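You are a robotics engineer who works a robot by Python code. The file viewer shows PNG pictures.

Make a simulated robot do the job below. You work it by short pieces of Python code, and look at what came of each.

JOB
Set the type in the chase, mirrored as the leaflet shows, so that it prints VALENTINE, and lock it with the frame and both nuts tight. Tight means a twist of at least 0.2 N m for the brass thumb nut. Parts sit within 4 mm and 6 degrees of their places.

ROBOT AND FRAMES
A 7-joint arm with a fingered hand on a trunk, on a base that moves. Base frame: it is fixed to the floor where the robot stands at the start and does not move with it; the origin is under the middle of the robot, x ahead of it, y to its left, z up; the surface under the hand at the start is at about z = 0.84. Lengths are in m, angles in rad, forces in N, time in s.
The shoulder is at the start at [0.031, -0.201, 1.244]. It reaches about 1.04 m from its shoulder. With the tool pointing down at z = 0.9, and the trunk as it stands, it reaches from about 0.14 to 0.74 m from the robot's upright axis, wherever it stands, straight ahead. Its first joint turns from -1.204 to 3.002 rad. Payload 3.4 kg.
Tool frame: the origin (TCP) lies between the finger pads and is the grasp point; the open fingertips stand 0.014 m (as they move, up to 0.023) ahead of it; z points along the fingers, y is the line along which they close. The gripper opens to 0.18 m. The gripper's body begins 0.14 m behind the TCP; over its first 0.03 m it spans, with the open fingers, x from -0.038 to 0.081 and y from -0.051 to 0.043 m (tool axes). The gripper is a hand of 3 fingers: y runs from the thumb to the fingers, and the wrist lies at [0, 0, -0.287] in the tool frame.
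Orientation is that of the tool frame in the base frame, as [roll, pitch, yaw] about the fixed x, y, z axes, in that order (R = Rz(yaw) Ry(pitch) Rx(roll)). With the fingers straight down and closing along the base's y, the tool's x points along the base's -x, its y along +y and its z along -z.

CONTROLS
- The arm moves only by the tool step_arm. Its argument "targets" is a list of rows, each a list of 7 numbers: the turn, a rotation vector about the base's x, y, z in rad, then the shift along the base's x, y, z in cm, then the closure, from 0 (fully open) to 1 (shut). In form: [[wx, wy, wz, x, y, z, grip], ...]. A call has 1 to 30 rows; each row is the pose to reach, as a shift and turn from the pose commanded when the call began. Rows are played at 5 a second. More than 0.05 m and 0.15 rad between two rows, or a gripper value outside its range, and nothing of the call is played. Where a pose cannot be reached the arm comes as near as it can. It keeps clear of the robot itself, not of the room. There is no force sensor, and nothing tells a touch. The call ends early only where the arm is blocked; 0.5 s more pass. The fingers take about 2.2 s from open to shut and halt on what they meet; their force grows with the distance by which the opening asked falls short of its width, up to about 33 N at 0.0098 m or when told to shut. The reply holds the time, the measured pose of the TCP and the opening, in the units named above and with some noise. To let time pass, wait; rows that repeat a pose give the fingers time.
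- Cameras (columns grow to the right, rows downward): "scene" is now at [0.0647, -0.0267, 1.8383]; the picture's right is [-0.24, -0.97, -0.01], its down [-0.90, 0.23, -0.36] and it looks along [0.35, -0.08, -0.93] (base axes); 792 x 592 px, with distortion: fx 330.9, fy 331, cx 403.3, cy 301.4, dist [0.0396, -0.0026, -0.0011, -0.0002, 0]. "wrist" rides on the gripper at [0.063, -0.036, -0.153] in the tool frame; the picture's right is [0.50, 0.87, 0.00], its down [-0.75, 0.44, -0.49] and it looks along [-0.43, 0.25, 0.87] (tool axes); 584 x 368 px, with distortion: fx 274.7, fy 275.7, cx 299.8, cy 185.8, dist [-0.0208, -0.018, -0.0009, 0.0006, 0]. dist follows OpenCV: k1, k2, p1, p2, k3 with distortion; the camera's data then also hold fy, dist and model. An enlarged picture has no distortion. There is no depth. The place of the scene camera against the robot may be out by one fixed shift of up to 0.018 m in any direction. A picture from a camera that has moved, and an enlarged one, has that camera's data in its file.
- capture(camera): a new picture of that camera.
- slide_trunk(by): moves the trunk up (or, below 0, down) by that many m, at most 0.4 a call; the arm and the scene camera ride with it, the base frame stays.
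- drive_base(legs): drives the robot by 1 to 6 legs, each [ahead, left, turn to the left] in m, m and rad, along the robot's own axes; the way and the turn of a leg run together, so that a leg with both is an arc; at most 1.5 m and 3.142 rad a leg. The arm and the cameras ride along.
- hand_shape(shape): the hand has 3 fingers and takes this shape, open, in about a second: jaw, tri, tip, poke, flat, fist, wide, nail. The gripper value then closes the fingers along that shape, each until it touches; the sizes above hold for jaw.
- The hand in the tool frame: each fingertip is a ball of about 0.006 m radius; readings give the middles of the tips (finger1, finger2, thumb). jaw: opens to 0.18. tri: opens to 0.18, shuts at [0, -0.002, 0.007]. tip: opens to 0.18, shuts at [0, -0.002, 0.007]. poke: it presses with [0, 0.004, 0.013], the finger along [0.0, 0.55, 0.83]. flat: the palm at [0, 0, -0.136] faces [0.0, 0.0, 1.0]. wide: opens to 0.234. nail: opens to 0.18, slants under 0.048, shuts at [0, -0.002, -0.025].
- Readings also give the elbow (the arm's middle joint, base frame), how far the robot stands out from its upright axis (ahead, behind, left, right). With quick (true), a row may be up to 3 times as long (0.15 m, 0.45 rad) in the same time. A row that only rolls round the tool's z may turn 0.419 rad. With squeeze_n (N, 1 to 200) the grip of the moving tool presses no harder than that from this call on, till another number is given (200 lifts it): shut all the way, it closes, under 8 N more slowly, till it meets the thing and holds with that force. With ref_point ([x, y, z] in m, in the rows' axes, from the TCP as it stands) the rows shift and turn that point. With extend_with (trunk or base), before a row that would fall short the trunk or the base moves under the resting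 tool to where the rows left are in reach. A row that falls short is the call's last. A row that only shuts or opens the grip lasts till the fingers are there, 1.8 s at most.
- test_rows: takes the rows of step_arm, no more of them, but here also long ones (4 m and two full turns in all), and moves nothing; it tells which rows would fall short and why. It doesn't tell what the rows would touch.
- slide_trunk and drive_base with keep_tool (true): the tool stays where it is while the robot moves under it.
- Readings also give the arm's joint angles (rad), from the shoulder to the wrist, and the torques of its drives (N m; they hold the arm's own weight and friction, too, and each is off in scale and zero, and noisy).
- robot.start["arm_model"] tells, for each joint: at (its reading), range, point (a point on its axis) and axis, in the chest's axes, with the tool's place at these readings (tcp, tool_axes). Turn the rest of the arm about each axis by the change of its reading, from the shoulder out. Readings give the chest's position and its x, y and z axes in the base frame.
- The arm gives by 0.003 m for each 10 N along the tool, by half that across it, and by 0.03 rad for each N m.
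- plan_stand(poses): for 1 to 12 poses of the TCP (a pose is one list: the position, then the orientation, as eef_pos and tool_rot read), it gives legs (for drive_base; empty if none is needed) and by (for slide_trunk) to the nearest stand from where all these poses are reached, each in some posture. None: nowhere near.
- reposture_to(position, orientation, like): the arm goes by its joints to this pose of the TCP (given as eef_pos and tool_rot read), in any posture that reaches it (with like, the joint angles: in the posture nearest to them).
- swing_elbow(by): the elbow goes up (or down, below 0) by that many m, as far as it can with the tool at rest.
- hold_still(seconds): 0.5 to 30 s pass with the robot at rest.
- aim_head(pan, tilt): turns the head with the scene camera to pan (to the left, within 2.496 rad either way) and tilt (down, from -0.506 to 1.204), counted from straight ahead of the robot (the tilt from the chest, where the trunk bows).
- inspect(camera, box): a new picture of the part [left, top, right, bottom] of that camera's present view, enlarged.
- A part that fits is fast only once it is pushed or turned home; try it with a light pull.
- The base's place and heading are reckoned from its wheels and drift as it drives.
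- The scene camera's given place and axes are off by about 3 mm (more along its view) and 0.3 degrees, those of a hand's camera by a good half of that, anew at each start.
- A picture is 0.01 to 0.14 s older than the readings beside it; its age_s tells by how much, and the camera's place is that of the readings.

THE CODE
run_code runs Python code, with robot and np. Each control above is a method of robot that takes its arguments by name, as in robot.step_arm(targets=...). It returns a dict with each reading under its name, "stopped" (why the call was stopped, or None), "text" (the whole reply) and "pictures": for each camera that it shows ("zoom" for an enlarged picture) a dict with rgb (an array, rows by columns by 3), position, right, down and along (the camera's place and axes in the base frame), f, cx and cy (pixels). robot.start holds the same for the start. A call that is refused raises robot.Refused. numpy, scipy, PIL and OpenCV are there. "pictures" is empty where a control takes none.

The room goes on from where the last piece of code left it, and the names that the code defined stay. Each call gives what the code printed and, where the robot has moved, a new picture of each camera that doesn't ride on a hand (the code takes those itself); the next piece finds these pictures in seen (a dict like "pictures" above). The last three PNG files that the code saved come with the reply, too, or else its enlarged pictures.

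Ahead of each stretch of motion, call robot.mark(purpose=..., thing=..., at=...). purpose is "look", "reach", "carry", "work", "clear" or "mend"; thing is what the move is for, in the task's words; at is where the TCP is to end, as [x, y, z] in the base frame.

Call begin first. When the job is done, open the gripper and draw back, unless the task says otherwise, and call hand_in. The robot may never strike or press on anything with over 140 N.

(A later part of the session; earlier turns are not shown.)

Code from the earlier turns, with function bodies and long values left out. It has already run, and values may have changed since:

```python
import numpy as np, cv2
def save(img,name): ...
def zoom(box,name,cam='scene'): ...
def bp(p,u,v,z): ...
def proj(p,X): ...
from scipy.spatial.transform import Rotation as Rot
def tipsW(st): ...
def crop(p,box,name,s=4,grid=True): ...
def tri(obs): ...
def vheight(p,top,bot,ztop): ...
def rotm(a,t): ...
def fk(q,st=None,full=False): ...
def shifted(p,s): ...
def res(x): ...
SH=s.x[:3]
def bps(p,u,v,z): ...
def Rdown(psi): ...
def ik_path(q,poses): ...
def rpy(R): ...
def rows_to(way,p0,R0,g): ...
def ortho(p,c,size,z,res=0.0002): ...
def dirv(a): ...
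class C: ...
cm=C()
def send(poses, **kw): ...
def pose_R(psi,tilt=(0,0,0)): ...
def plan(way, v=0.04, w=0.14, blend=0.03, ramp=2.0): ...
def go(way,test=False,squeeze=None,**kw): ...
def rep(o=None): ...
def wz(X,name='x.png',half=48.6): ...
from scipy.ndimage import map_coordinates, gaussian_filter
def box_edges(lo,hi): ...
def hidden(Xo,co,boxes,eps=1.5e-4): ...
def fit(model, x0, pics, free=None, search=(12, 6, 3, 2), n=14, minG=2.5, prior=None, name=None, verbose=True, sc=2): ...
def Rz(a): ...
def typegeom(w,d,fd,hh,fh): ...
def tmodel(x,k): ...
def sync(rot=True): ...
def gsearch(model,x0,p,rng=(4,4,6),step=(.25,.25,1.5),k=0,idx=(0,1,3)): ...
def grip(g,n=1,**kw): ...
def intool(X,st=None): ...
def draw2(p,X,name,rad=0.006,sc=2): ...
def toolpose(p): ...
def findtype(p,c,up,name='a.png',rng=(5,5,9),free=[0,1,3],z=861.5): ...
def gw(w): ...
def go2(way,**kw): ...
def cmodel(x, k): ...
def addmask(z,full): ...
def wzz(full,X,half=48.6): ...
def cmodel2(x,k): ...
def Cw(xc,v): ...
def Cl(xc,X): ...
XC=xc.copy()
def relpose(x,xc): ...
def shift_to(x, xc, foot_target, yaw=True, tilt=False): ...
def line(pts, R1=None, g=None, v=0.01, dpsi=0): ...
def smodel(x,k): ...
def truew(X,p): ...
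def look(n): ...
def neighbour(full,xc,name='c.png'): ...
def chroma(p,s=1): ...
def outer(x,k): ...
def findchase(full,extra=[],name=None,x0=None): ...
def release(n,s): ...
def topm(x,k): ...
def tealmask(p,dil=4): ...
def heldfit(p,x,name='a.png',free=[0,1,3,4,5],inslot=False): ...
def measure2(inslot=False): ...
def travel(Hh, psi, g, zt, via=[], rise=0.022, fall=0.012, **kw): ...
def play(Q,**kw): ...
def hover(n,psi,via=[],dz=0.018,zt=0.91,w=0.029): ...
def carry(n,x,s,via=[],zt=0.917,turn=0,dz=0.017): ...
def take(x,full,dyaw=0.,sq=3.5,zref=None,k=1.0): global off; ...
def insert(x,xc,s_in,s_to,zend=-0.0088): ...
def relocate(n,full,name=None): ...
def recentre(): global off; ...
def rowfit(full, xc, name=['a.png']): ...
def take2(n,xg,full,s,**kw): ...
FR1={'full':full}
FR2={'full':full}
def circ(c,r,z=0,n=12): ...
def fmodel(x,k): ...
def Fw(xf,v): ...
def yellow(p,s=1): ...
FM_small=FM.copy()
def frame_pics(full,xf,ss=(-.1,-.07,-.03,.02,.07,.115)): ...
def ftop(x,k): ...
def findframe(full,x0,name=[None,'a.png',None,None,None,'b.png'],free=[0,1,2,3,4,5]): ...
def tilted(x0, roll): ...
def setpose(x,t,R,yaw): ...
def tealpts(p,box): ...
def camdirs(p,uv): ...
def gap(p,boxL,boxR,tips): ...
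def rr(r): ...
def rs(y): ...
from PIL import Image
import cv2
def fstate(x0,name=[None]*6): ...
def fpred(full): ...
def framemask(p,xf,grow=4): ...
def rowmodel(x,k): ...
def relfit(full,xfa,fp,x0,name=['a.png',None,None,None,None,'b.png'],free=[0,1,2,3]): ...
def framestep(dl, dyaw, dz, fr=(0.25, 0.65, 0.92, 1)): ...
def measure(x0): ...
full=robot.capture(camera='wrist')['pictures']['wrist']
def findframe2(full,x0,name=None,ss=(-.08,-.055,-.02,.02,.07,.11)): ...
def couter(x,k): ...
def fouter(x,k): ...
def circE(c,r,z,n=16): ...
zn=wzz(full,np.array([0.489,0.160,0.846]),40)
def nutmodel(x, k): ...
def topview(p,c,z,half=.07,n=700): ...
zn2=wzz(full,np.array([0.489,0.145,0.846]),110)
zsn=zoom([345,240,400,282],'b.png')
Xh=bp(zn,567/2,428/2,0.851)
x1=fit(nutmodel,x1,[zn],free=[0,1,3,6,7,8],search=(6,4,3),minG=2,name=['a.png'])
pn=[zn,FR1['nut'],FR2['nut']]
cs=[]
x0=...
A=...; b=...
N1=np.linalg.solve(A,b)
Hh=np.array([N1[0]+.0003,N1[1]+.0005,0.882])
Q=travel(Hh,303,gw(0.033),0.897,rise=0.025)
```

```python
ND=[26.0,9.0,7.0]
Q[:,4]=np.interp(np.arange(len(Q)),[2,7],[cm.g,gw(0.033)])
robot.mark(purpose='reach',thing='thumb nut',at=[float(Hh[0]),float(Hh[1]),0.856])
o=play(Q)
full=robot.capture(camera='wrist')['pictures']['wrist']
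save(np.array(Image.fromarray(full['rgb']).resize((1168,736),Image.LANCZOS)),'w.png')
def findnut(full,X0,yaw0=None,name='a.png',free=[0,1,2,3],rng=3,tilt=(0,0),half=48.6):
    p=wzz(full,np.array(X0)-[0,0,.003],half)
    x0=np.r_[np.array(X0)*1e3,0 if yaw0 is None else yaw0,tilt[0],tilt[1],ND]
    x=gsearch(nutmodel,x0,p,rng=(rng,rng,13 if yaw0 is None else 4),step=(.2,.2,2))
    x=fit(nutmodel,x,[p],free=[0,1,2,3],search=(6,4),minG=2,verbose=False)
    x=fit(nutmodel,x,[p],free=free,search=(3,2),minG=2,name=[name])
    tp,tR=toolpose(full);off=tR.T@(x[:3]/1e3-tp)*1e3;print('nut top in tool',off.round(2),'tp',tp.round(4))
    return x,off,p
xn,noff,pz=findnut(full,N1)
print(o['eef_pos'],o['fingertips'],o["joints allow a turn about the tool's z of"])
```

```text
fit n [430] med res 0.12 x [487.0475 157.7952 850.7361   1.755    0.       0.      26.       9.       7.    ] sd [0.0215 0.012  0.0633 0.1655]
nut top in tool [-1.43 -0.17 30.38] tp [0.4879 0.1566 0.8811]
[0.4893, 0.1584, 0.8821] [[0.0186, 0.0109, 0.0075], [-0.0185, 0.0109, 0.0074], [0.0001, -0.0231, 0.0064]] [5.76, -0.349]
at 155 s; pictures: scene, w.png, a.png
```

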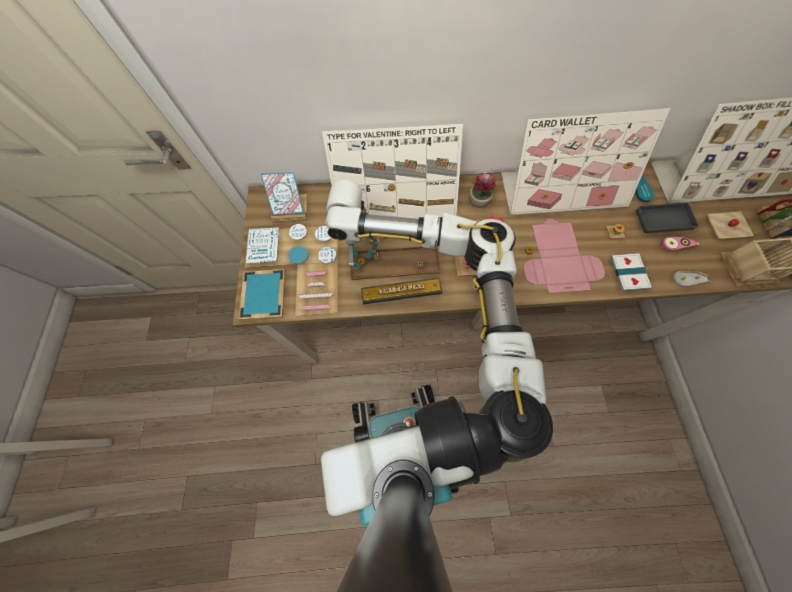

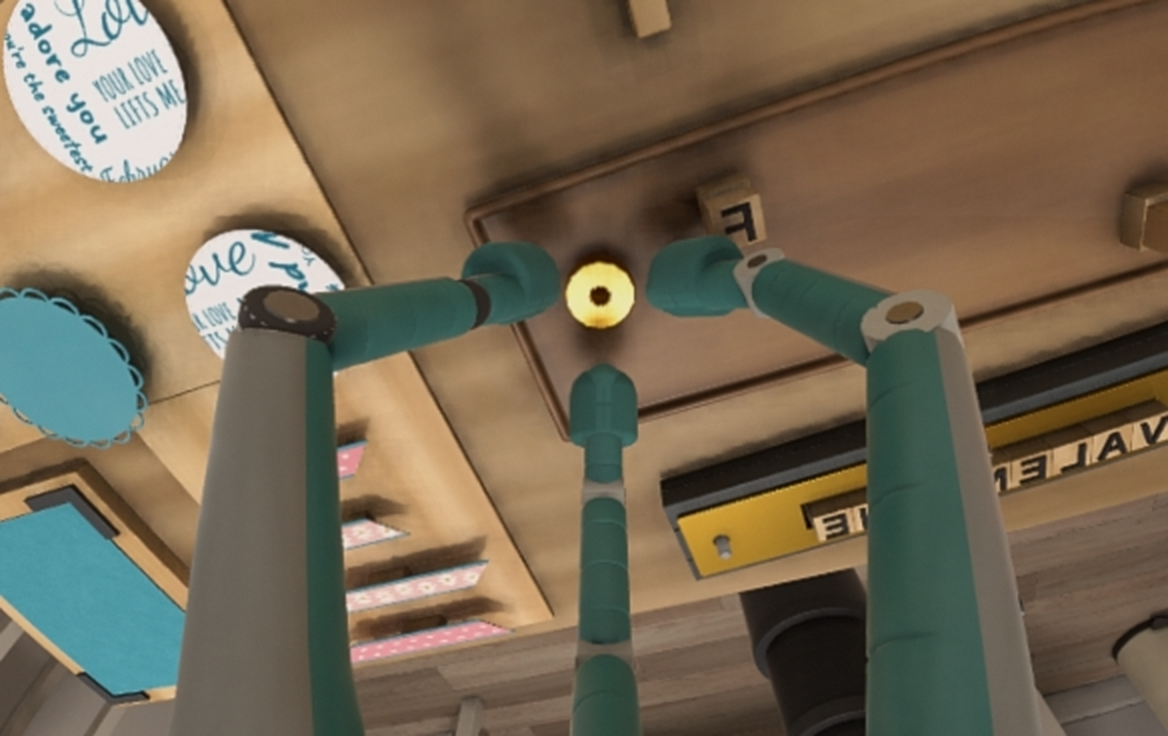

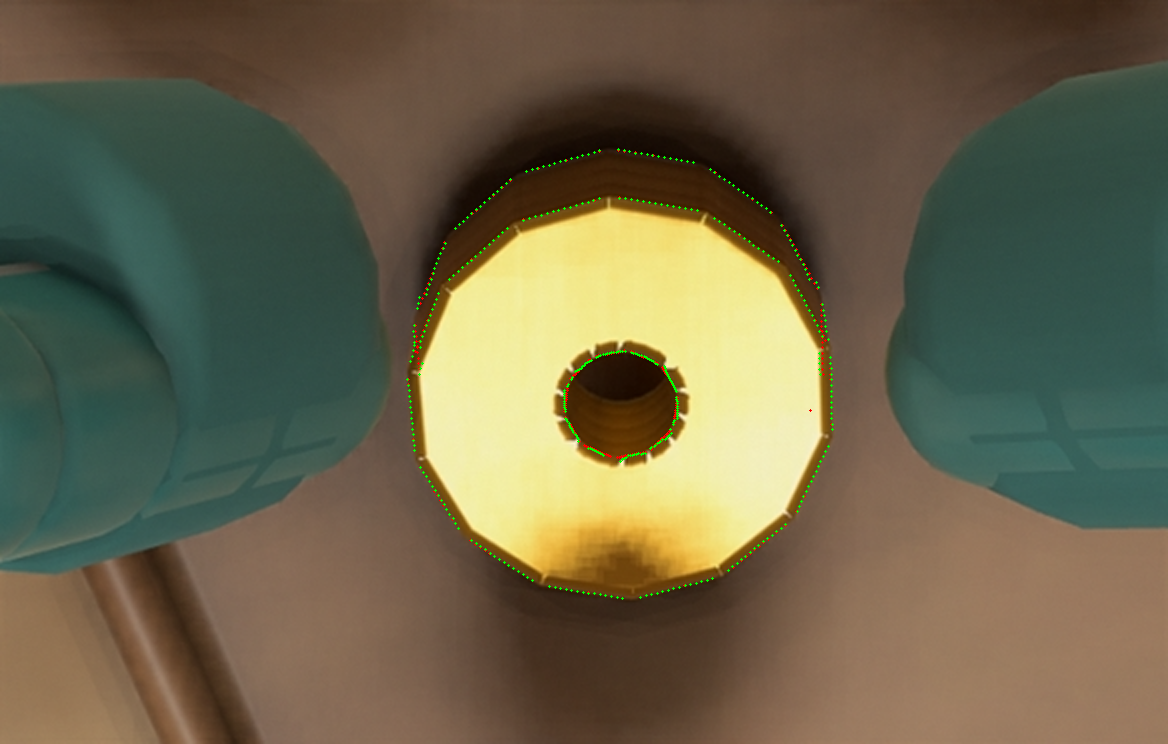

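```python
tp,tR=toolpose(full)
zz=wzz(full,xn[:3]/1e3+[0.005,-0.015,0],100)
c=xn[:3]/1e3
def drawfingers(im,c,psi,r,half=.07,n=700):
    for a in(psi+90,psi-30,psi-150):
        d=np.array([np.cos(np.radians(a)),np.sin(np.radians(a))]);e=np.array([-d[1],d[0]])
        f=lambda v:(int(n/2-v[1]/half*n/2),int(n/2-v[0]/half*n/2))
        cv2.circle(im,f(d*r),int(.006/half*n/2),(255,0,0),1)
        pts=[d*(r+.002)+e*.0115,d*(r+.014)+e*.0115,d*(r+.021)+e*.004,d*(r+.021)-e*.004,d*(r+.014)-e*.0115,d*(r+.002)-e*.0115]
        cv2.polylines(im,[np.array([f(q) for q in pts],np.int32)],False,(255,0,0),1)
    return im
save(drawfingers(topview(zz,c,c[2]+.012),c,303,.0225),'a.png')
save(drawfingers(topview(zz,c,c[2]-.004),c,303,.0225),'b.png')
```

```text
at 155 s; pictures: a.png, b.png
```

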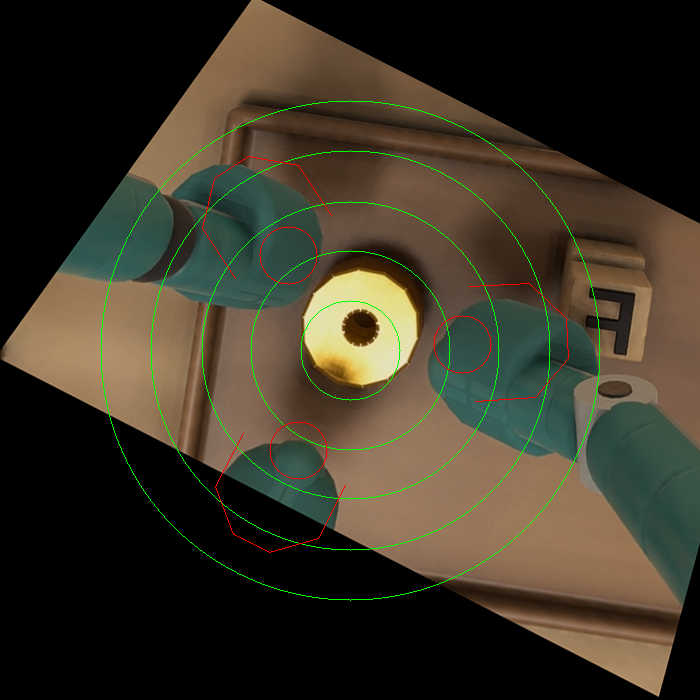

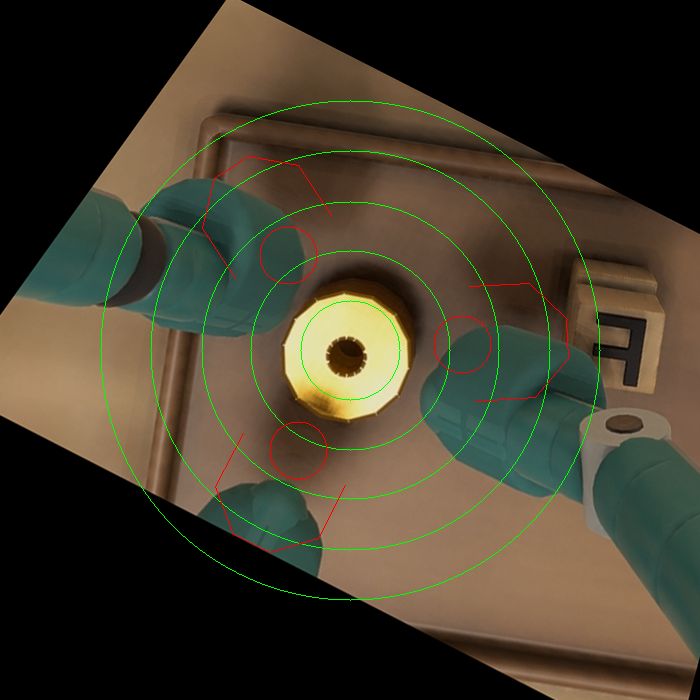

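```python
def descend(off,ztop,psi,g,fr=(.18,.5,.8,.95,1)):
    d=cm.R@np.array([off[0],off[1],0])/1e3;dz=-(off[2]-ztop)/1e3
    p0,ps=cm.p.copy(),cm.psi
    return np.array([np.r_[p0+d*min(1,f*2)+[0,0,dz*f],ps+(psi-ps)*min(1,f*2),g] for f in fr])
o=play(descend(noff,4.6,295,gw(0.0297)))
full=robot.capture(camera='wrist')['pictures']['wrist']
tp,tR=toolpose(full)
xn,noff,pz=findnut(full,tp+tR@np.array([0,0,.0046]),1.76)
print(o['eef_pos'],o['fingertips'])
```

```text
fit n [424] med res 0.16 x [486.7169 157.9106 850.5474   1.9479   0.       0.      26.       9.       7.    ] sd [0.018  0.0122 0.0515 0.155 ]
nut top in tool [0.06 0.13 6.35] tp [0.4868 0.158  0.8569]
[0.4884, 0.1609, 0.8573] [[0.0174, 0.0108, 0.0076], [-0.0181, 0.0099, 0.007], [-0.0005, -0.0212, 0.007]]
at 156 s; pictures: scene, a.png
```

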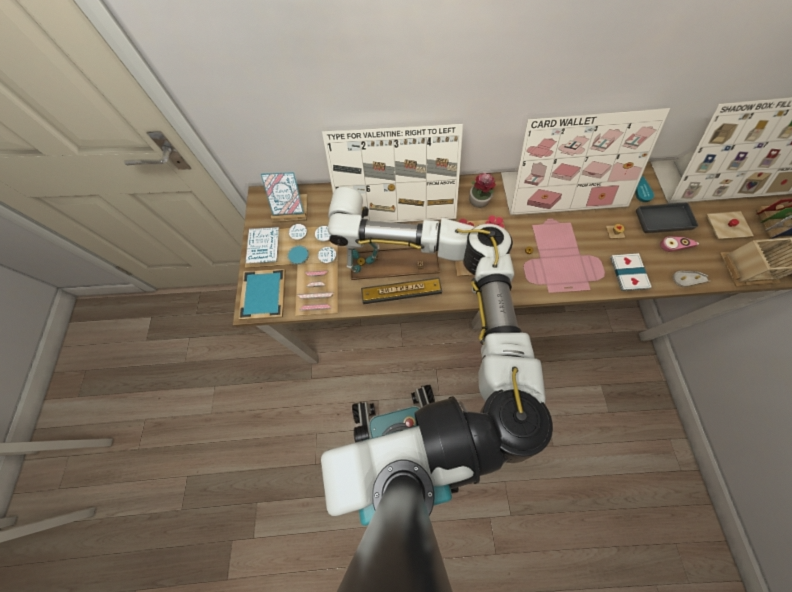

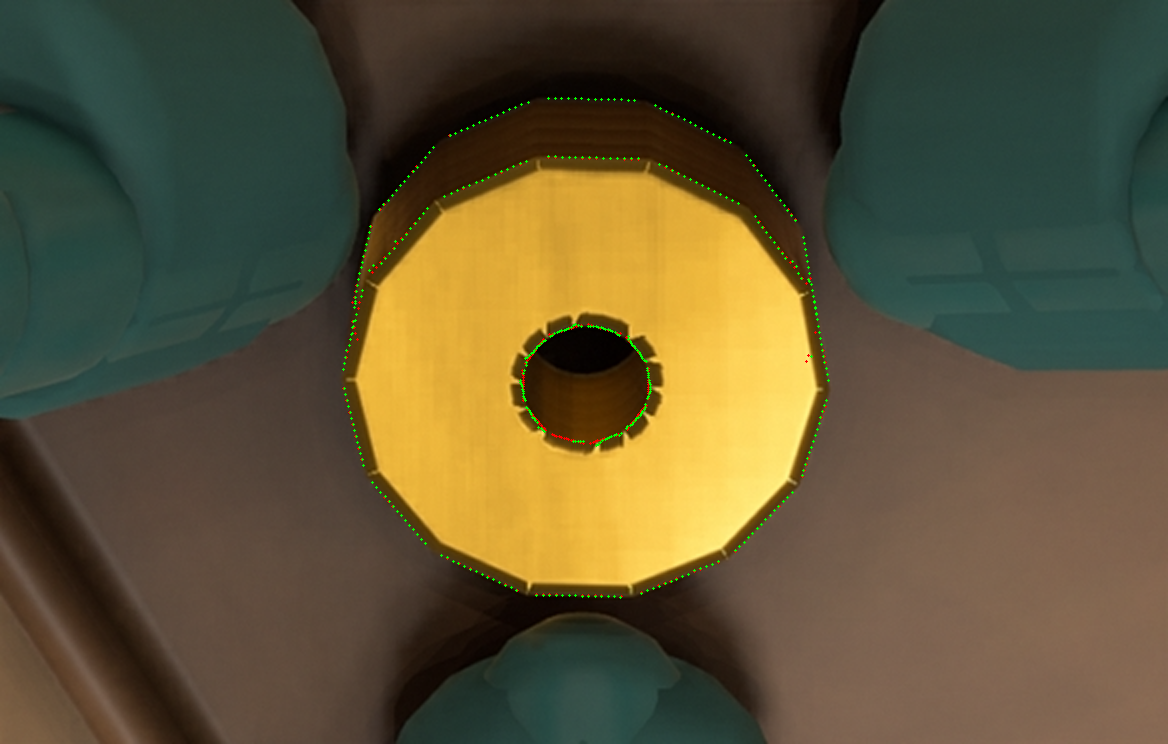

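```python
p0=cm.p.copy()
o=send([(p0+[0,0,-.0014],cm.R,cm.g),(p0+[0,0,-.0022],cm.R,cm.g)])
full=robot.capture(camera='wrist')['pictures']['wrist']
tp,tR=toolpose(full)
xn,noff,pz=findnut(full,tp+tR@np.array([0,0,.0046]),1.76)
print(o['eef_pos'],o['fingertips'],o['joint torques'])
if noff[2]<5.3:
    o=grip(1.0,squeeze_n=10)
    full=robot.capture(camera='wrist')['pictures']['wrist']
    tp,tR=toolpose(full)
    xn,noff,pz=findnut(full,tp+tR@noff/1e3,1.76,free=[0,1,2,3,4,5])
    print(o['eef_pos'],o['width'],o['fingertips'])
```

```text
fit n [424] med res 0.17 x [486.4841 158.744  850.0161   1.8329   0.       0.      26.       9.       7.    ] sd [0.0181 0.0121 0.0517 0.1532]
nut top in tool [0.09 0.14 6.12] tp [0.4866 0.1589 0.8561]
[0.4884, 0.1609, 0.857] [[0.0174, 0.0108, 0.0076], [-0.0181, 0.0099, 0.007], [-0.0005, -0.0212, 0.007]] [18.21, 0.37, 6.55, 0.86, 0.05, 0.28, -0.08]
at 157 s; pictures: scene, a.png
```

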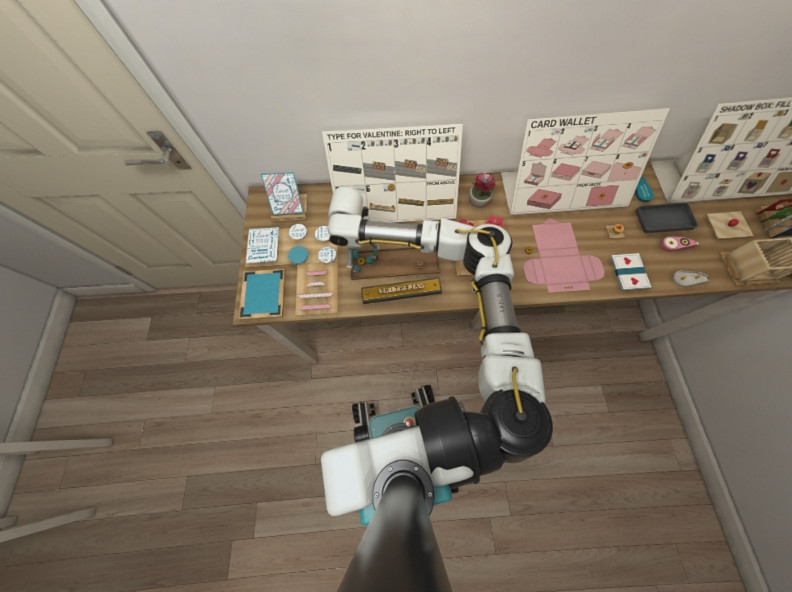

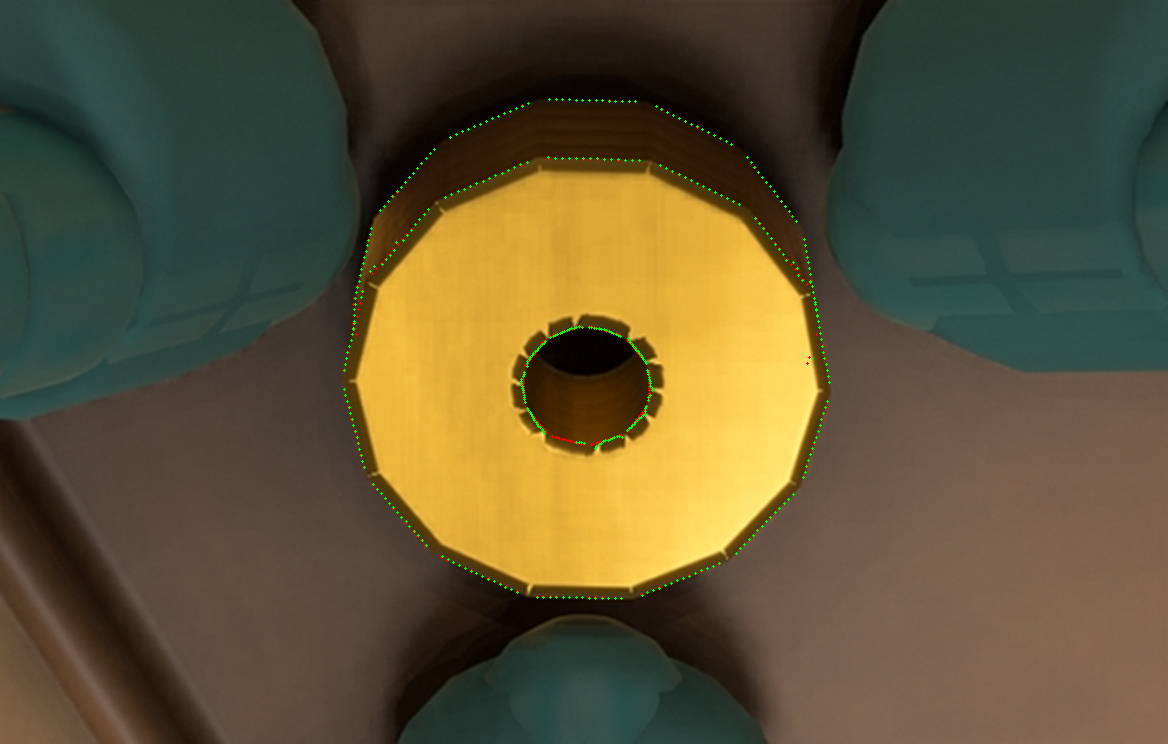

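```python
o=send([(cm.p+[0,0,.0018],cm.R,cm.g),(cm.p+[0,0,.0018],cm.R,1.0)],squeeze_n=10)
full=robot.capture(camera='wrist')['pictures']['wrist']
tp,tR=toolpose(full)
xn,noff,pz=findnut(full,tp+tR@noff/1e3,1.76,free=[0,1,2,3,4,5])
print(o['time_s'],o['eef_pos'],o['width'],o['fingertips'],o['joint torques'])
```

```text
fit n [338] med res 0.14 x [486.523  159.2132 850.8402  -0.095    0.1817  -0.0181  26.       9.       7.    ] sd [0.0209 0.0147 0.0603 0.1782 0.102  0.0841]
nut top in tool [-0.2   1.34  6.59] tp [0.4878 0.1596 0.8574]
158.4 [0.4889, 0.1614, 0.8575] 0.0219 [[0.0161, 0.0091, 0.0078], [-0.0151, 0.0094, 0.0077], [0.0001, -0.0177, 0.0077]] [20.12, 0.88, 7.22, 1.16, -0.13, -0.21, -0.03]
at 158 s; pictures: scene, a.png
```

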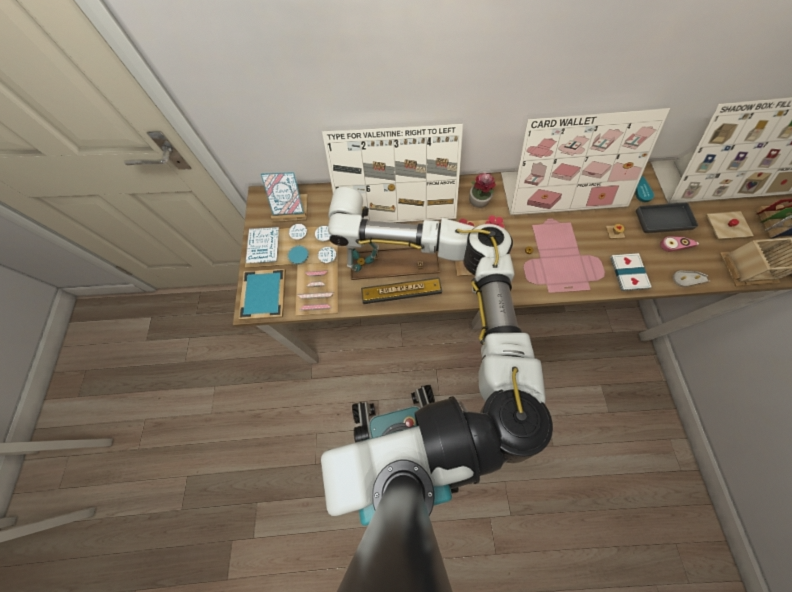

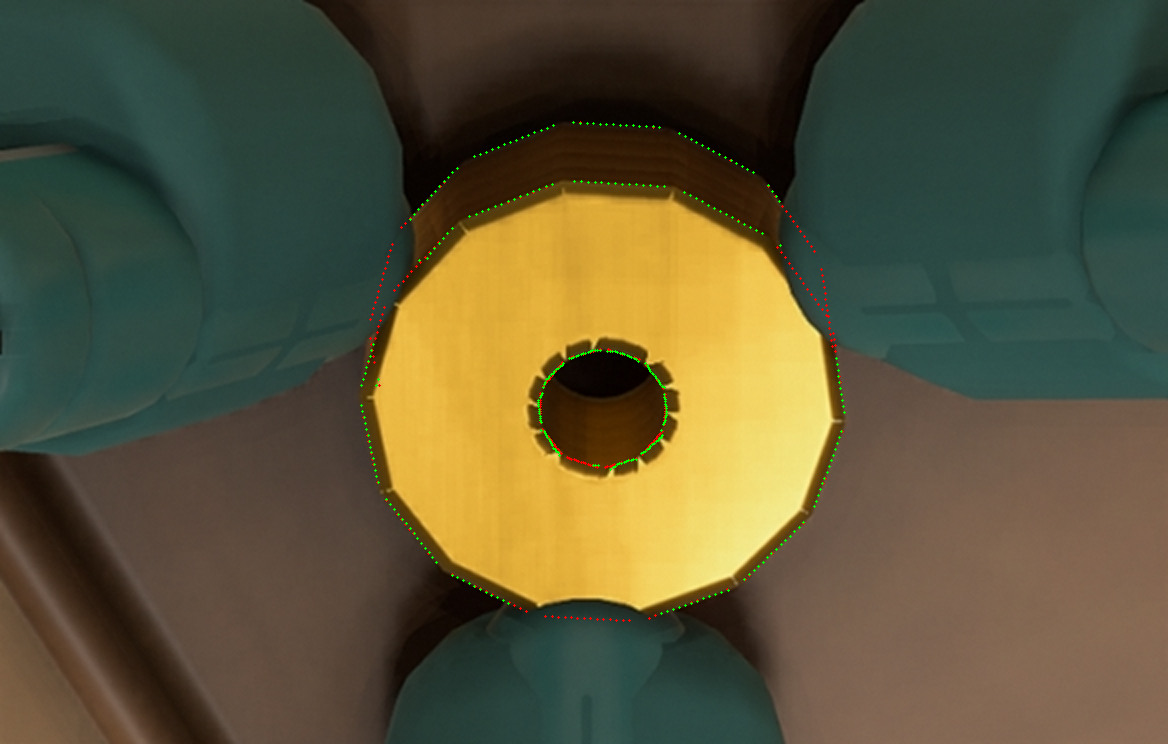

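```python
SL=np.array([0.3612,0.1620])
psi1=332
d=Rdown(psi1)@np.array([noff[0],noff[1],0])/1e3
Hh=np.r_[SL-d[:2]+[0.0008,0.0012],0.8905]
robot.mark(purpose='carry',thing='thumb nut',at=[float(Hh[0]),float(Hh[1]),0.882])
p0=cm.p.copy()
way=[(np.r_[p0[:2],0.897],cm.psi,1.0),(np.r_[Hh[:2],0.897],psi1,1.0),(Hh,psi1,1.0)]
if go(way,test=True,v=0.022,blend=0.015,ramp=3):
    o=go(way,v=0.022,blend=0.015,ramp=3)
    full=robot.capture(camera='wrist')['pictures']['wrist']
    save(np.array(Image.fromarray(full['rgb']).resize((1168,736),Image.LANCZOS)),'w.png')
    tp,tR=toolpose(full)
    xn,noff,pz=findnut(full,tp+tR@noff/1e3,None,free=[0,1,2,3,4,5])
    print(o['time_s'],o['eef_pos'],o['width'],o['fingertips'],o['joint torques'],o["joints allow a turn about the tool's z of"],o['joint angles'])
```

```text
11 rows: every row is in reach
fingertips at the last pose, as now bent (base frame): [[0.373, 0.148, 0.883], [0.345, 0.163, 0.883], [0.371, 0.18, 0.882]]
fit n [265] med res 0.17 x [362.271  161.4066 881.1629   9.7894   1.5556   0.7522  26.       9.       7.    ] sd [0.0298 0.0089 0.0694 0.2103 0.1546 0.0845]
nut top in tool [0.53 2.18 5.65] tp [0.3629 0.1636 0.8868]
161.2 [0.3625, 0.1635, 0.8905] 0.0234 [[0.0144, 0.0092, 0.0067], [-0.0137, 0.0087, 0.0055], [-0.0009, -0.0158, 0.006]] [21.06, -0.2, 10.08, 1.35, -0.78, 0.04, -0.08] [5.76, -0.175] [1.438, 0.487, -1.566, 2.019, 1.41, -1.573, -2.69]
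at 161 s; pictures: scene, w.png, a.png
```

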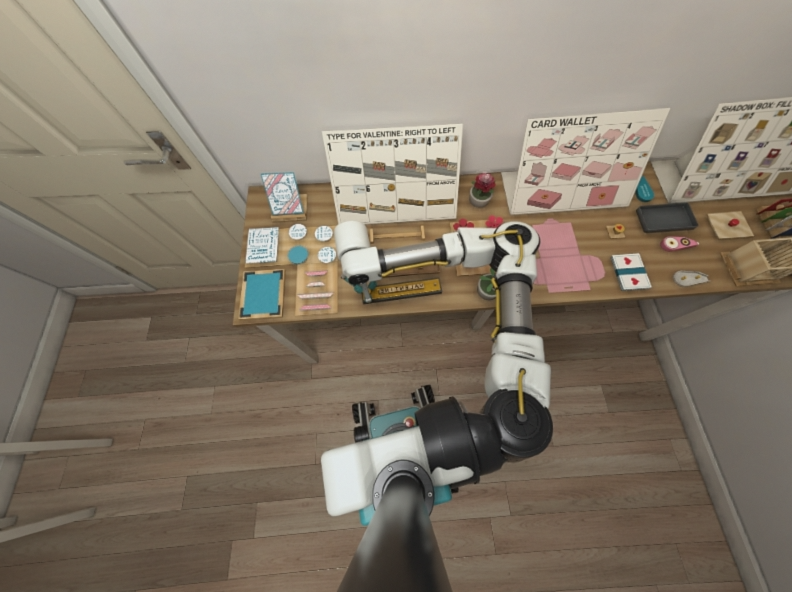

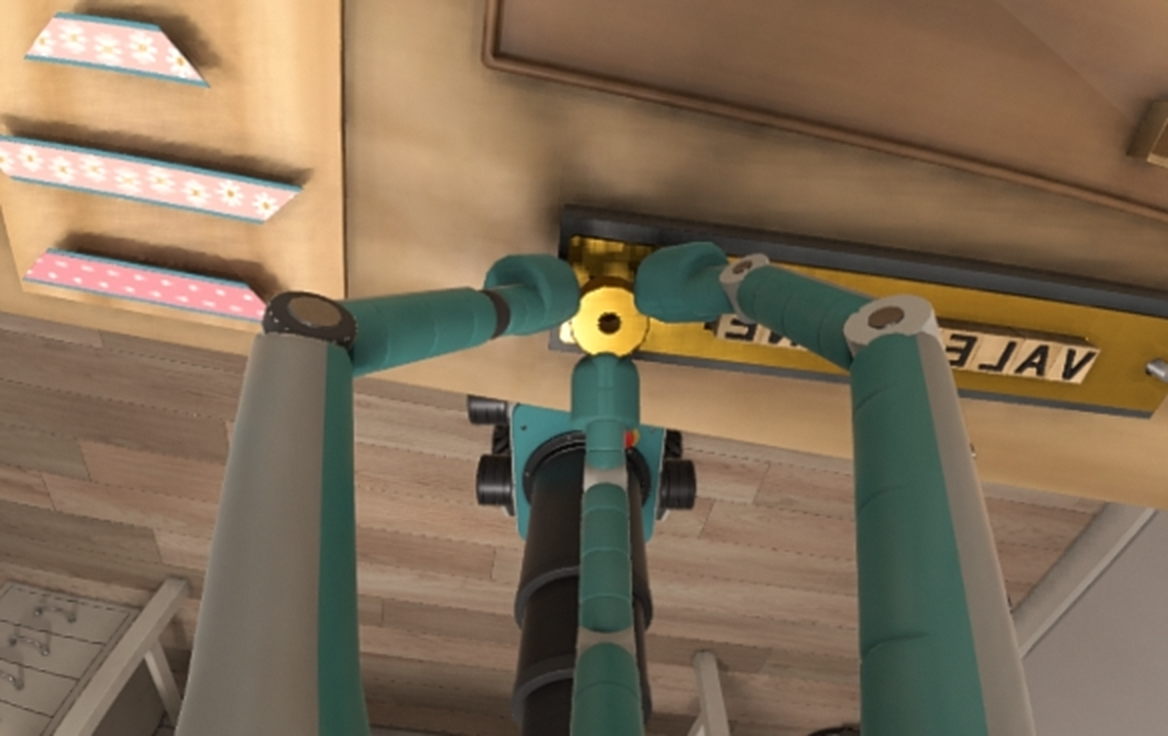

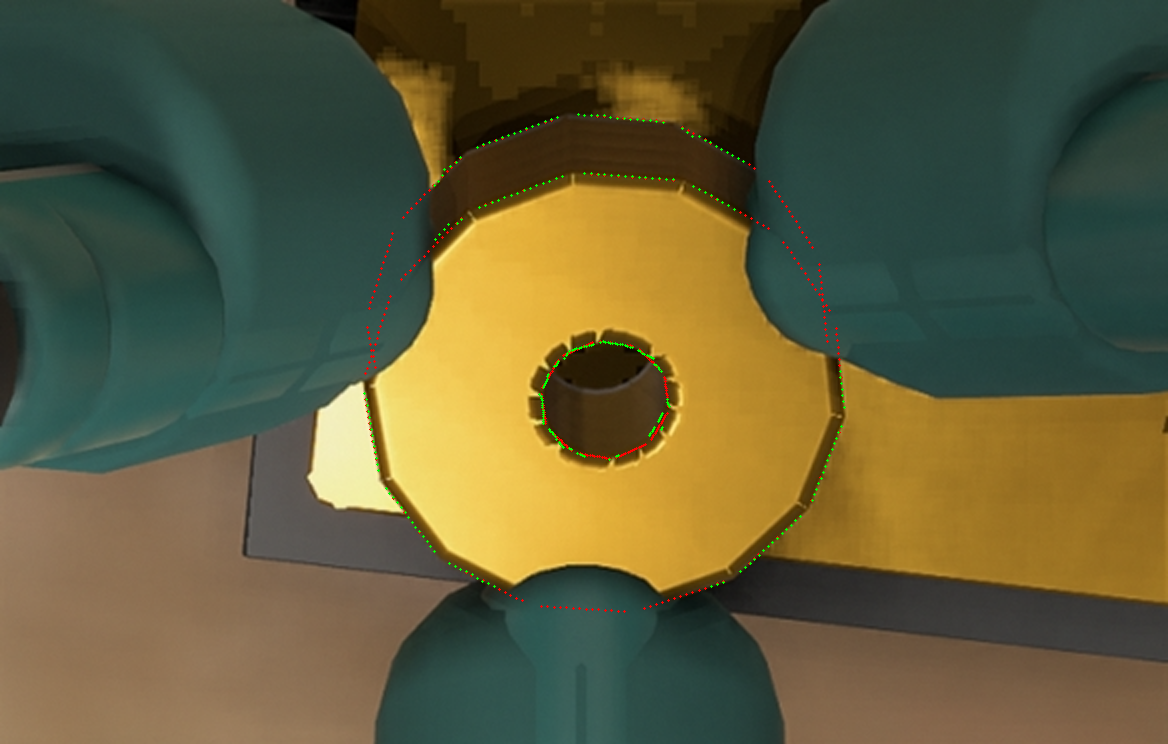

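```python
print(FM_small.shape,FM_small.dtype)
FM=FM_small.copy()
def nutmask(p,xn,grow=5):
    H,W=p['rgb'].shape[:2];m=np.zeros((H,W),np.uint8);R,t,E,B=nutmodel(xn,0)
    uv=proj(p,np.array([e[0] for e in E])@R.T+t)
    if abs(uv).max()<2e4: cv2.fillConvexPoly(m,cv2.convexHull(uv.round().astype(np.int32)),1)
    return cv2.dilate(m,np.ones((2*grow+1,2*grow+1),np.uint8))>0
def cbox(x,k):
    R,t,_,_=cmodel(x,k);L,W=x[6]/1e3,x[7]/1e3;E=[]
    ys=np.linspace(-L/2,L/2,11);xs_=np.linspace(-W/2,W/2,4)
    for sg in(-1,1):
        E+=[(np.array([sg*W/2,a,0]),np.array([sg*W/2,b,0])) for a,b in zip(ys[:-1],ys[1:])]
        E+=[(np.array([a,sg*L/2,0]),np.array([b,sg*L/2,0])) for a,b in zip(xs_[:-1],xs_[1:])]
    B=[(np.array([-.0196,-.1248,0]),np.array([.0196,.1248,.0028])),(np.array([-.0075,-.073,0]),np.array([.0075,.072,.0125]))]
    return R,t,E,B
def chasefit(full,x0,side,xn=None,name=['a.png','b.png'],ss=(.115,.06,0,-.06)):
    pics=[]
    for s in ss:
        X=Cw(x0,[0,s*side,0]);u,v=proj(full,X)[0]
        if -20<u<604 and -20<v<388 and (X-full['position'])@full['along']>.05:
            p=wzz(full,X,75)
            if xn is not None: p['mask']=p['mask']|nutmask(p,xn)
            pics.append(p)
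    x=x0.copy();x[4:6]=0
    ch=[dict(chroma(p,.5),mask=cv2.resize(p['mask'].astype(np.uint8),chroma(p,.5)['rgb'].shape[1::-1])>0) for p in pics]
    return pics,x
pics,x=chasefit(full,XC,1,xn)
x=XC.copy();x[:4]=[350.6,52.1,856.0,-5.6]
x=gsearch(cbox,x,pics[0],rng=(3,3,.01),step=(.15,.15,1))
x=fit(cbox,x,pics,free=[0,1,2,3],search=(6,4,3,2),minG=1.5,name=['a.png','b.png','c.png'])
print((Cl(x,xn[:3]/1e3)*1e3).round(2))
```

```text
(368, 584) uint8
fit n [83, 99, 101, 129] med res 0.08 x [351.889   52.786  855.321   -5.3865   0.       0.     257.1703  51.1698 144.6181  20.2434   1.4263] sd [0.0162 0.0316 0.0424 0.0053]
[  0.14 109.12  25.84]
at 161 s; pictures: a.png, b.png, c.png
```

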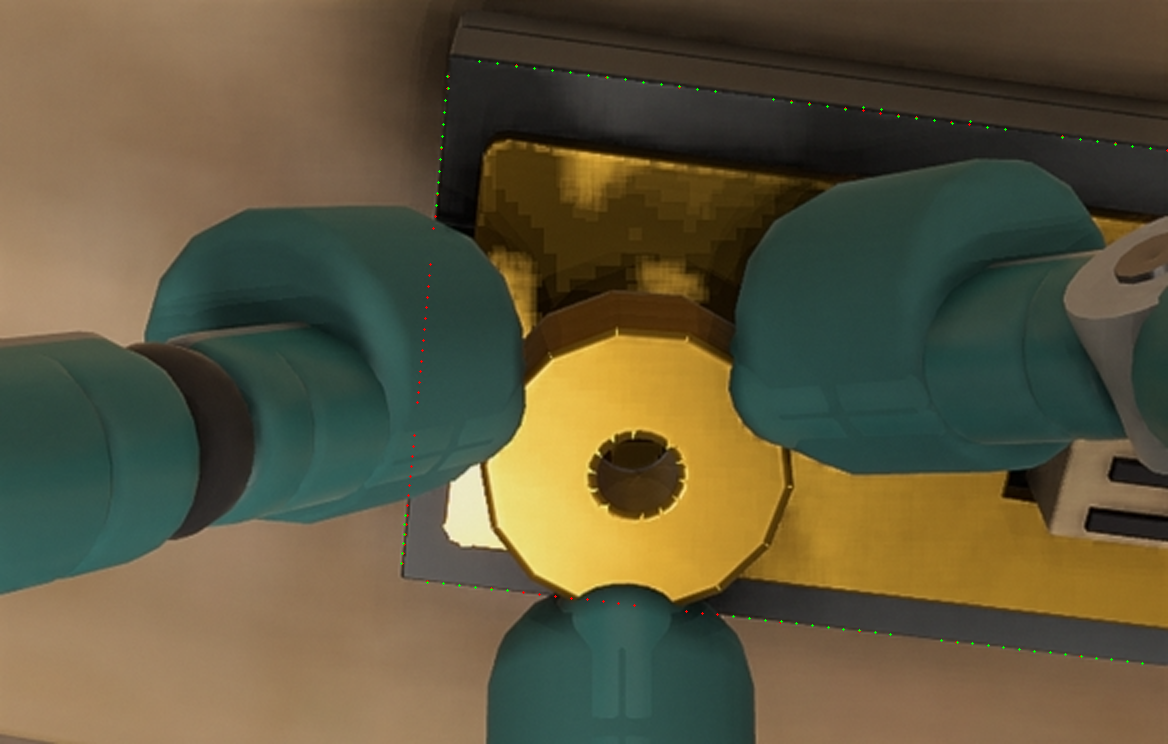

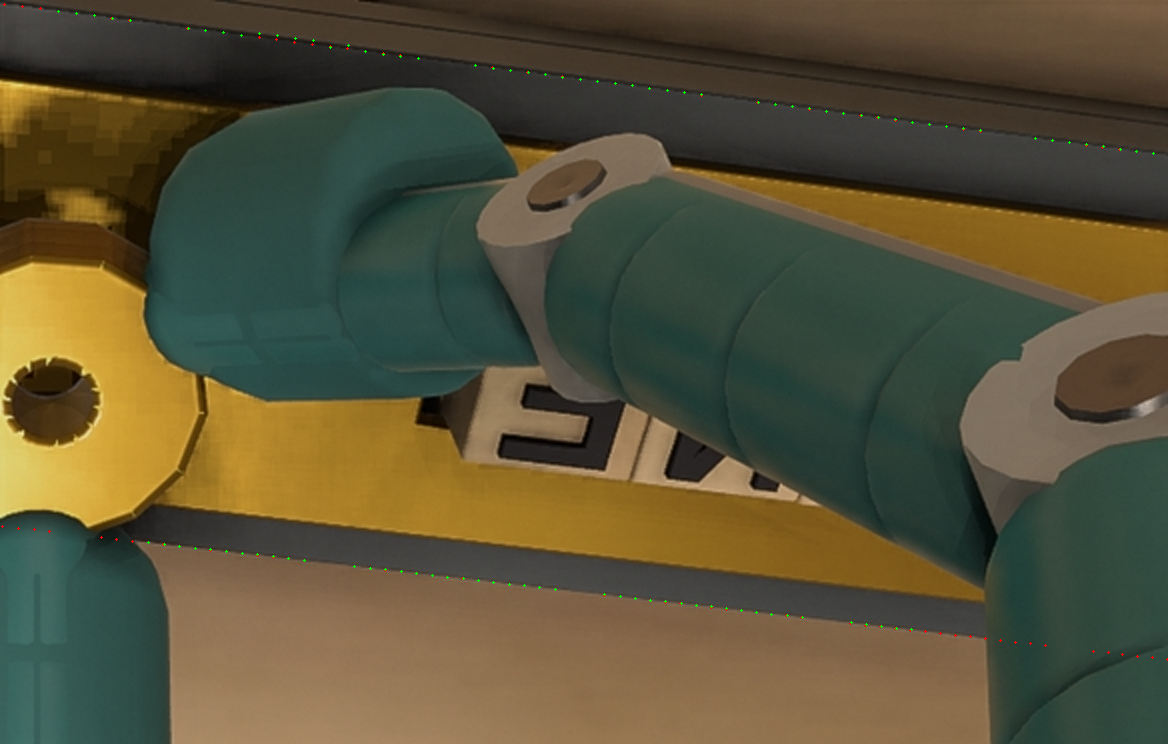

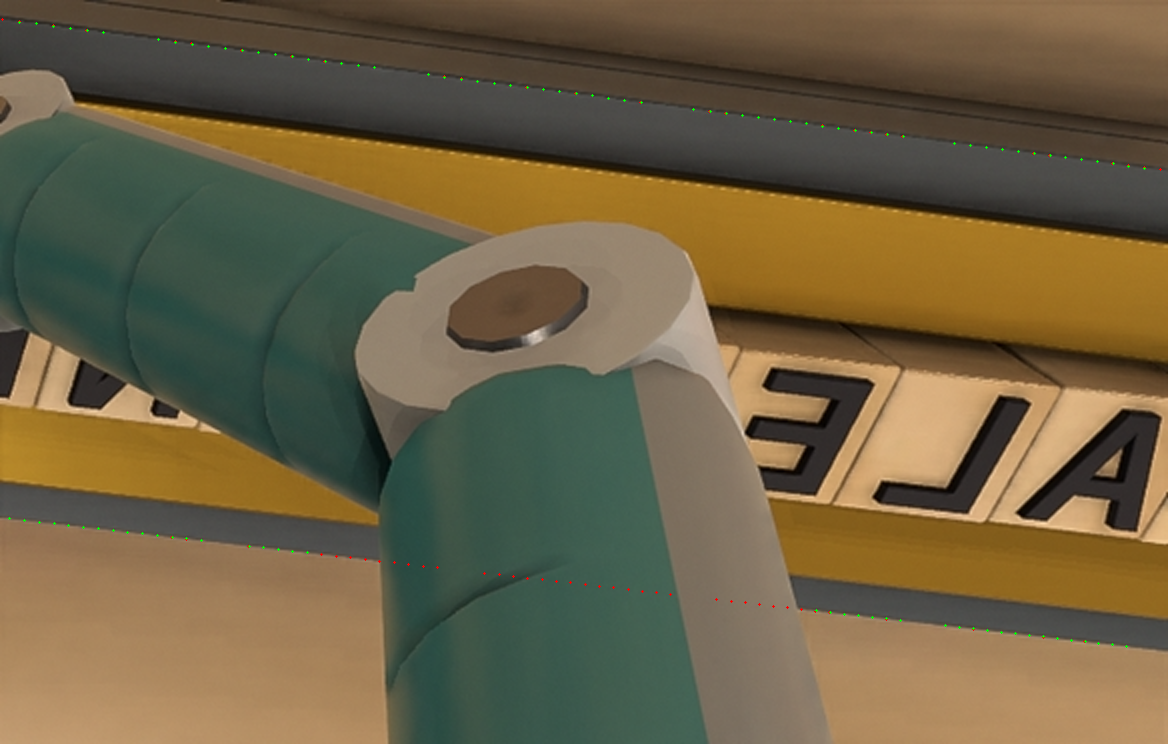

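```python
xc=x
def nutstate(side,xc0,noff0,yaw0=None,name=('a.png',None),X0=None):
    full=robot.capture(camera='wrist')['pictures']['wrist']
    tp,tR=toolpose(full)
    xn,noff,pz=findnut(full,tp+tR@np.array(noff0)/1e3,yaw0,free=[0,1,2,3,4,5],name=name[0])
    pics,x=chasefit(full,xc0,side,xn)
    x[:2]+=(xn[:2]-Cw(x,[0,.11*side,0])[:2]*1e3)*.5
    best=None
    for dz in(-1.5,0,1.5):
        y=x.copy();y[2]=856.7+dz
        try:
            y=gsearch(cbox,y,pics[0],rng=(3,3,.01),step=(.15,.15,1))
            y=fit(cbox,y,pics,free=[0,1,2,3],search=(6,4,3,2),minG=1.5,verbose=False)
        except Exception as e: continue
        s=cscore(y,pics)
        if best is None or s>best[0]: best=(s,y)
    x=fit(cbox,best[1],pics,free=[0,1,2,3],search=(2,),minG=1.5,name=[name[1]])
    rel=Cl(x,xn[:3]/1e3)*1e3
    print('nut top in chase',rel.round(2),'gap under nut %.2f'%(rel[2]-9-2.8),'tilt',xn[4:6].round(2))
    return full,xn,noff,x,rel
def cscore(x,pics):
    s=0;ts=np.linspace(.1,.9,14)
    R,t,E,B=cbox(x,0);E=np.array(E);Xo=(E[:,None,0]*(1-ts)[None,:,None]+E[:,None,1]*ts[None,:,None]).reshape(-1,3);D=np.repeat(E[:,1]-E[:,0],14,0)
    for p in pics:
        if 'G' not in p:
            im=gaussian_filter(p['rgb'].astype(float),(.8,.8,0));gy,gx=np.gradient(im,axis=(0,1));m=tealmask(p)|p['mask'];gx[m]=0;gy[m]=0;p['G']=(gx,gy)
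        gx,gy=p['G'];uv=proj(p,Xo@R.T+t);tg=proj(p,(Xo+D*.01)@R.T+t)-uv;tg/=np.linalg.norm(tg,axis=1)[:,None]+1e-12
        ok=~hidden(Xo,R.T@(p['position']-t),B)&(uv[:,0]>0)&(uv[:,0]<583)&(uv[:,1]>0)&(uv[:,1]<gx.shape[0]-1)
        u,v=uv[ok].round().astype(int).T;s+=np.minimum(10,np.linalg.norm(-gx[v,u]*tg[ok,1,None]+gy[v,u]*tg[ok,0,None],axis=1)).sum()
    return s
d=Rz(xc[3])@np.array([0,0.7,0])/1e3;p0=cm.p.copy()
o=send([(p0+d*min(1,2.5*f)+[0,0,-.0082*f],cm.R,1.0) for f in(.15,.45,.72,.9,1)])
full,xn,noff,xc,rel=nutstate(1,xc,noff,xn[3],name=('a.png','b.png'))
print(o['time_s'],o['eef_pos'],o['width'],o['fingertips'],o['joint torques'])
```

```text
fit n [274] med res 0.16 x [362.3736 160.3789 874.4835  10.2904   1.428    1.2575  26.       9.       7.    ] sd [0.0284 0.0089 0.0677 0.1986 0.1464 0.0789]
nut top in tool [0.55 2.19 5.64] tp [0.363  0.1626 0.8801]
fit n [77, 95, 99, 117] med res 0.07 x [352.0212  51.3818 856.4201  -5.4068   0.       0.     257.1703  51.1698 144.6181  20.2434   1.4263] sd [0.0168 0.0326 0.0421 0.0053]
nut top in chase [  0.04 109.49  18.06] gap under nut 6.26 tilt [1.43 1.26]
162.5 [0.3625, 0.1644, 0.8825] 0.0227 [[0.0144, 0.0092, 0.0067], [-0.0137, 0.0087, 0.0055], [-0.0009, -0.0158, 0.006]] [20.77, -0.17, 9.97, 1.1, -0.8, 0.09, -0.08]
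at 162 s; pictures: scene, a.png, b.png
```

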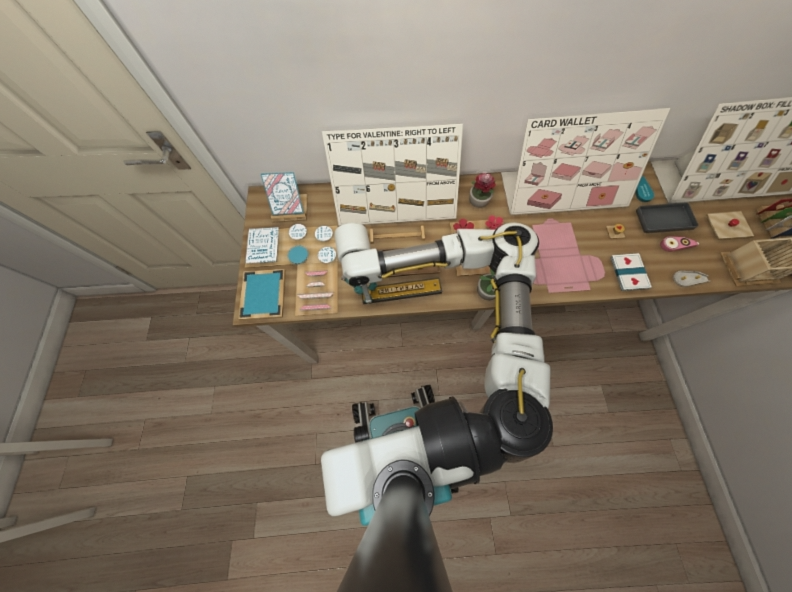

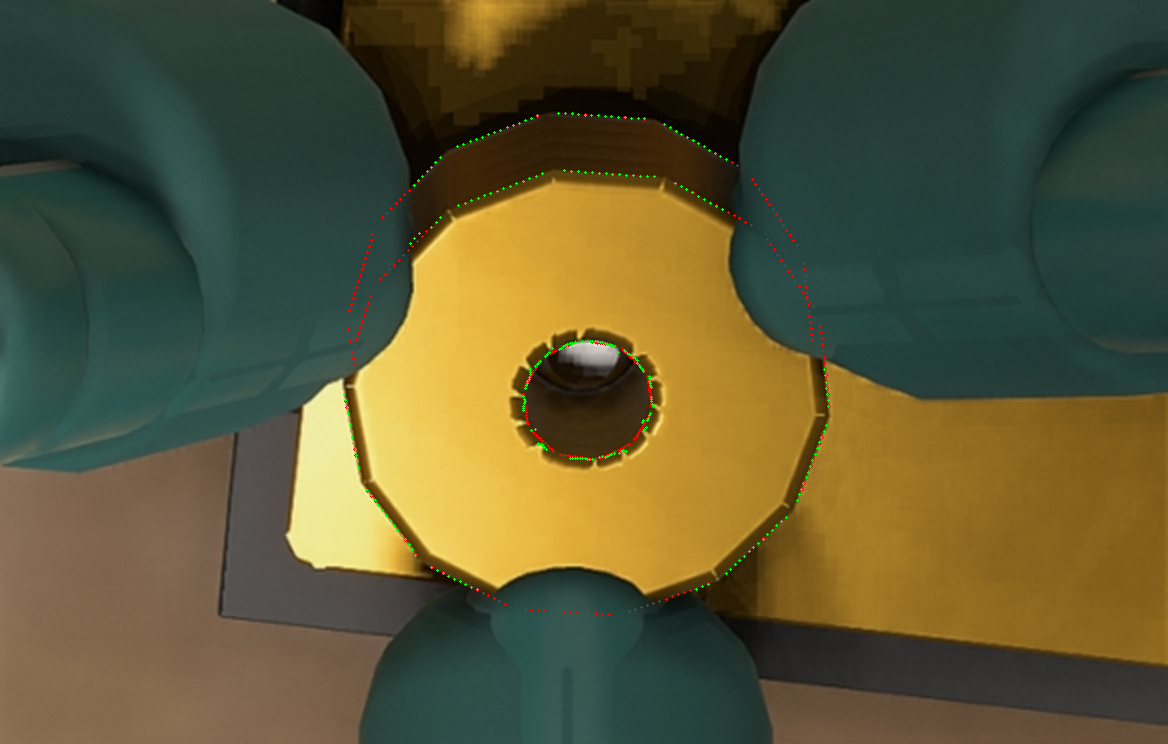

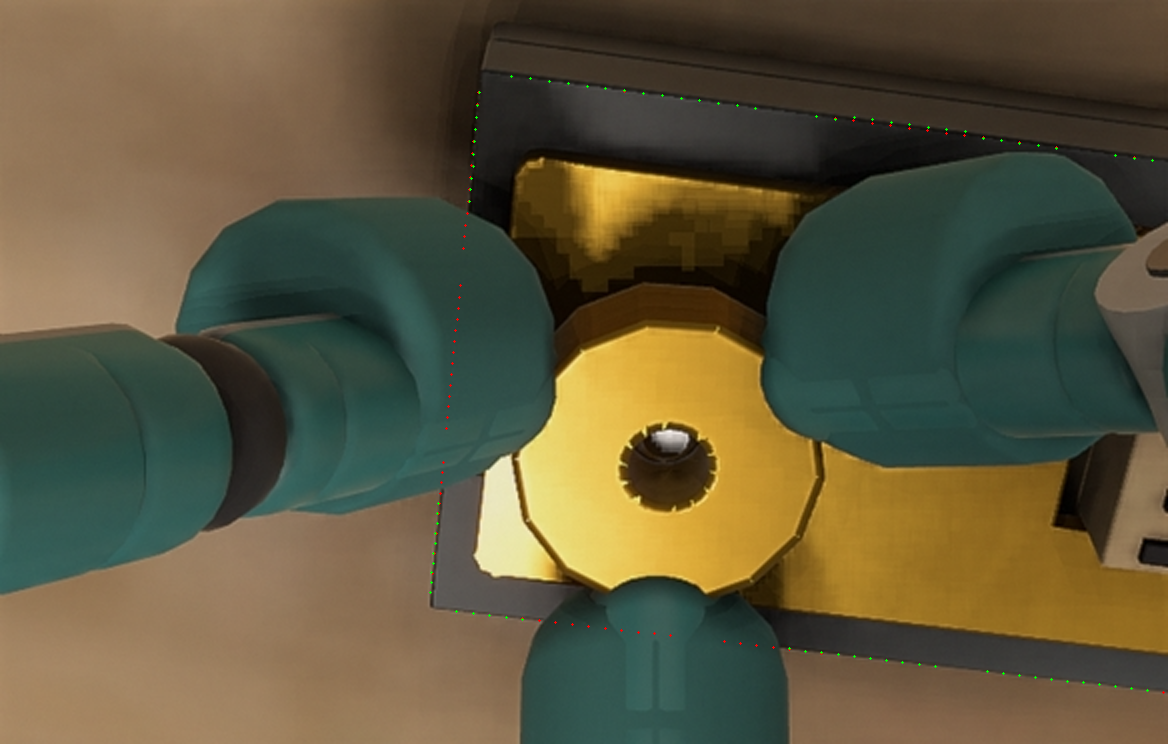

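```python
p0=cm.p.copy()
o=send([(p0+[0,0.0002*f,-.0028*f],cm.R,1.0) for f in(.3,.7,1)])
full,xn,noff,xc,rel=nutstate(1,xc,noff,xn[3],name=('a.png',None))
print(o['time_s'],o['eef_pos'],o['width'],o['fingertips'],o['joint torques'],cm.p)
```

```text
fit n [264] med res 0.11 x [360.9352 160.492  871.2162   8.5727  -0.0094   0.038   26.       9.       7.    ] sd [0.028  0.0081 0.0671 0.1951 0.1384 0.0766]
nut top in tool [0.04 2.22 5.65] tp [0.362  0.1625 0.8769]
fit n [78, 94, 97, 115] med res 0.06 x [350.9564  51.3727 856.5971  -5.4817   0.       0.     257.1703  51.1698 144.6181  20.2434   1.4263] sd [0.0165 0.0286 0.0408 0.0053]
nut top in chase [ -0.49 109.57  14.62] gap under nut 2.82 tilt [-0.01  0.04]
163.6 [0.3622, 0.165, 0.8787] 0.0228 [[0.0151, 0.0095, 0.0063], [-0.0137, 0.0087, 0.0055], [-0.0009, -0.0158, 0.006]] [21.65, 0.09, 10.59, 0.98, -0.99, -0.03, 0.03] [0.3629 0.1652 0.8795]
at 164 s; pictures: scene, a.png
```

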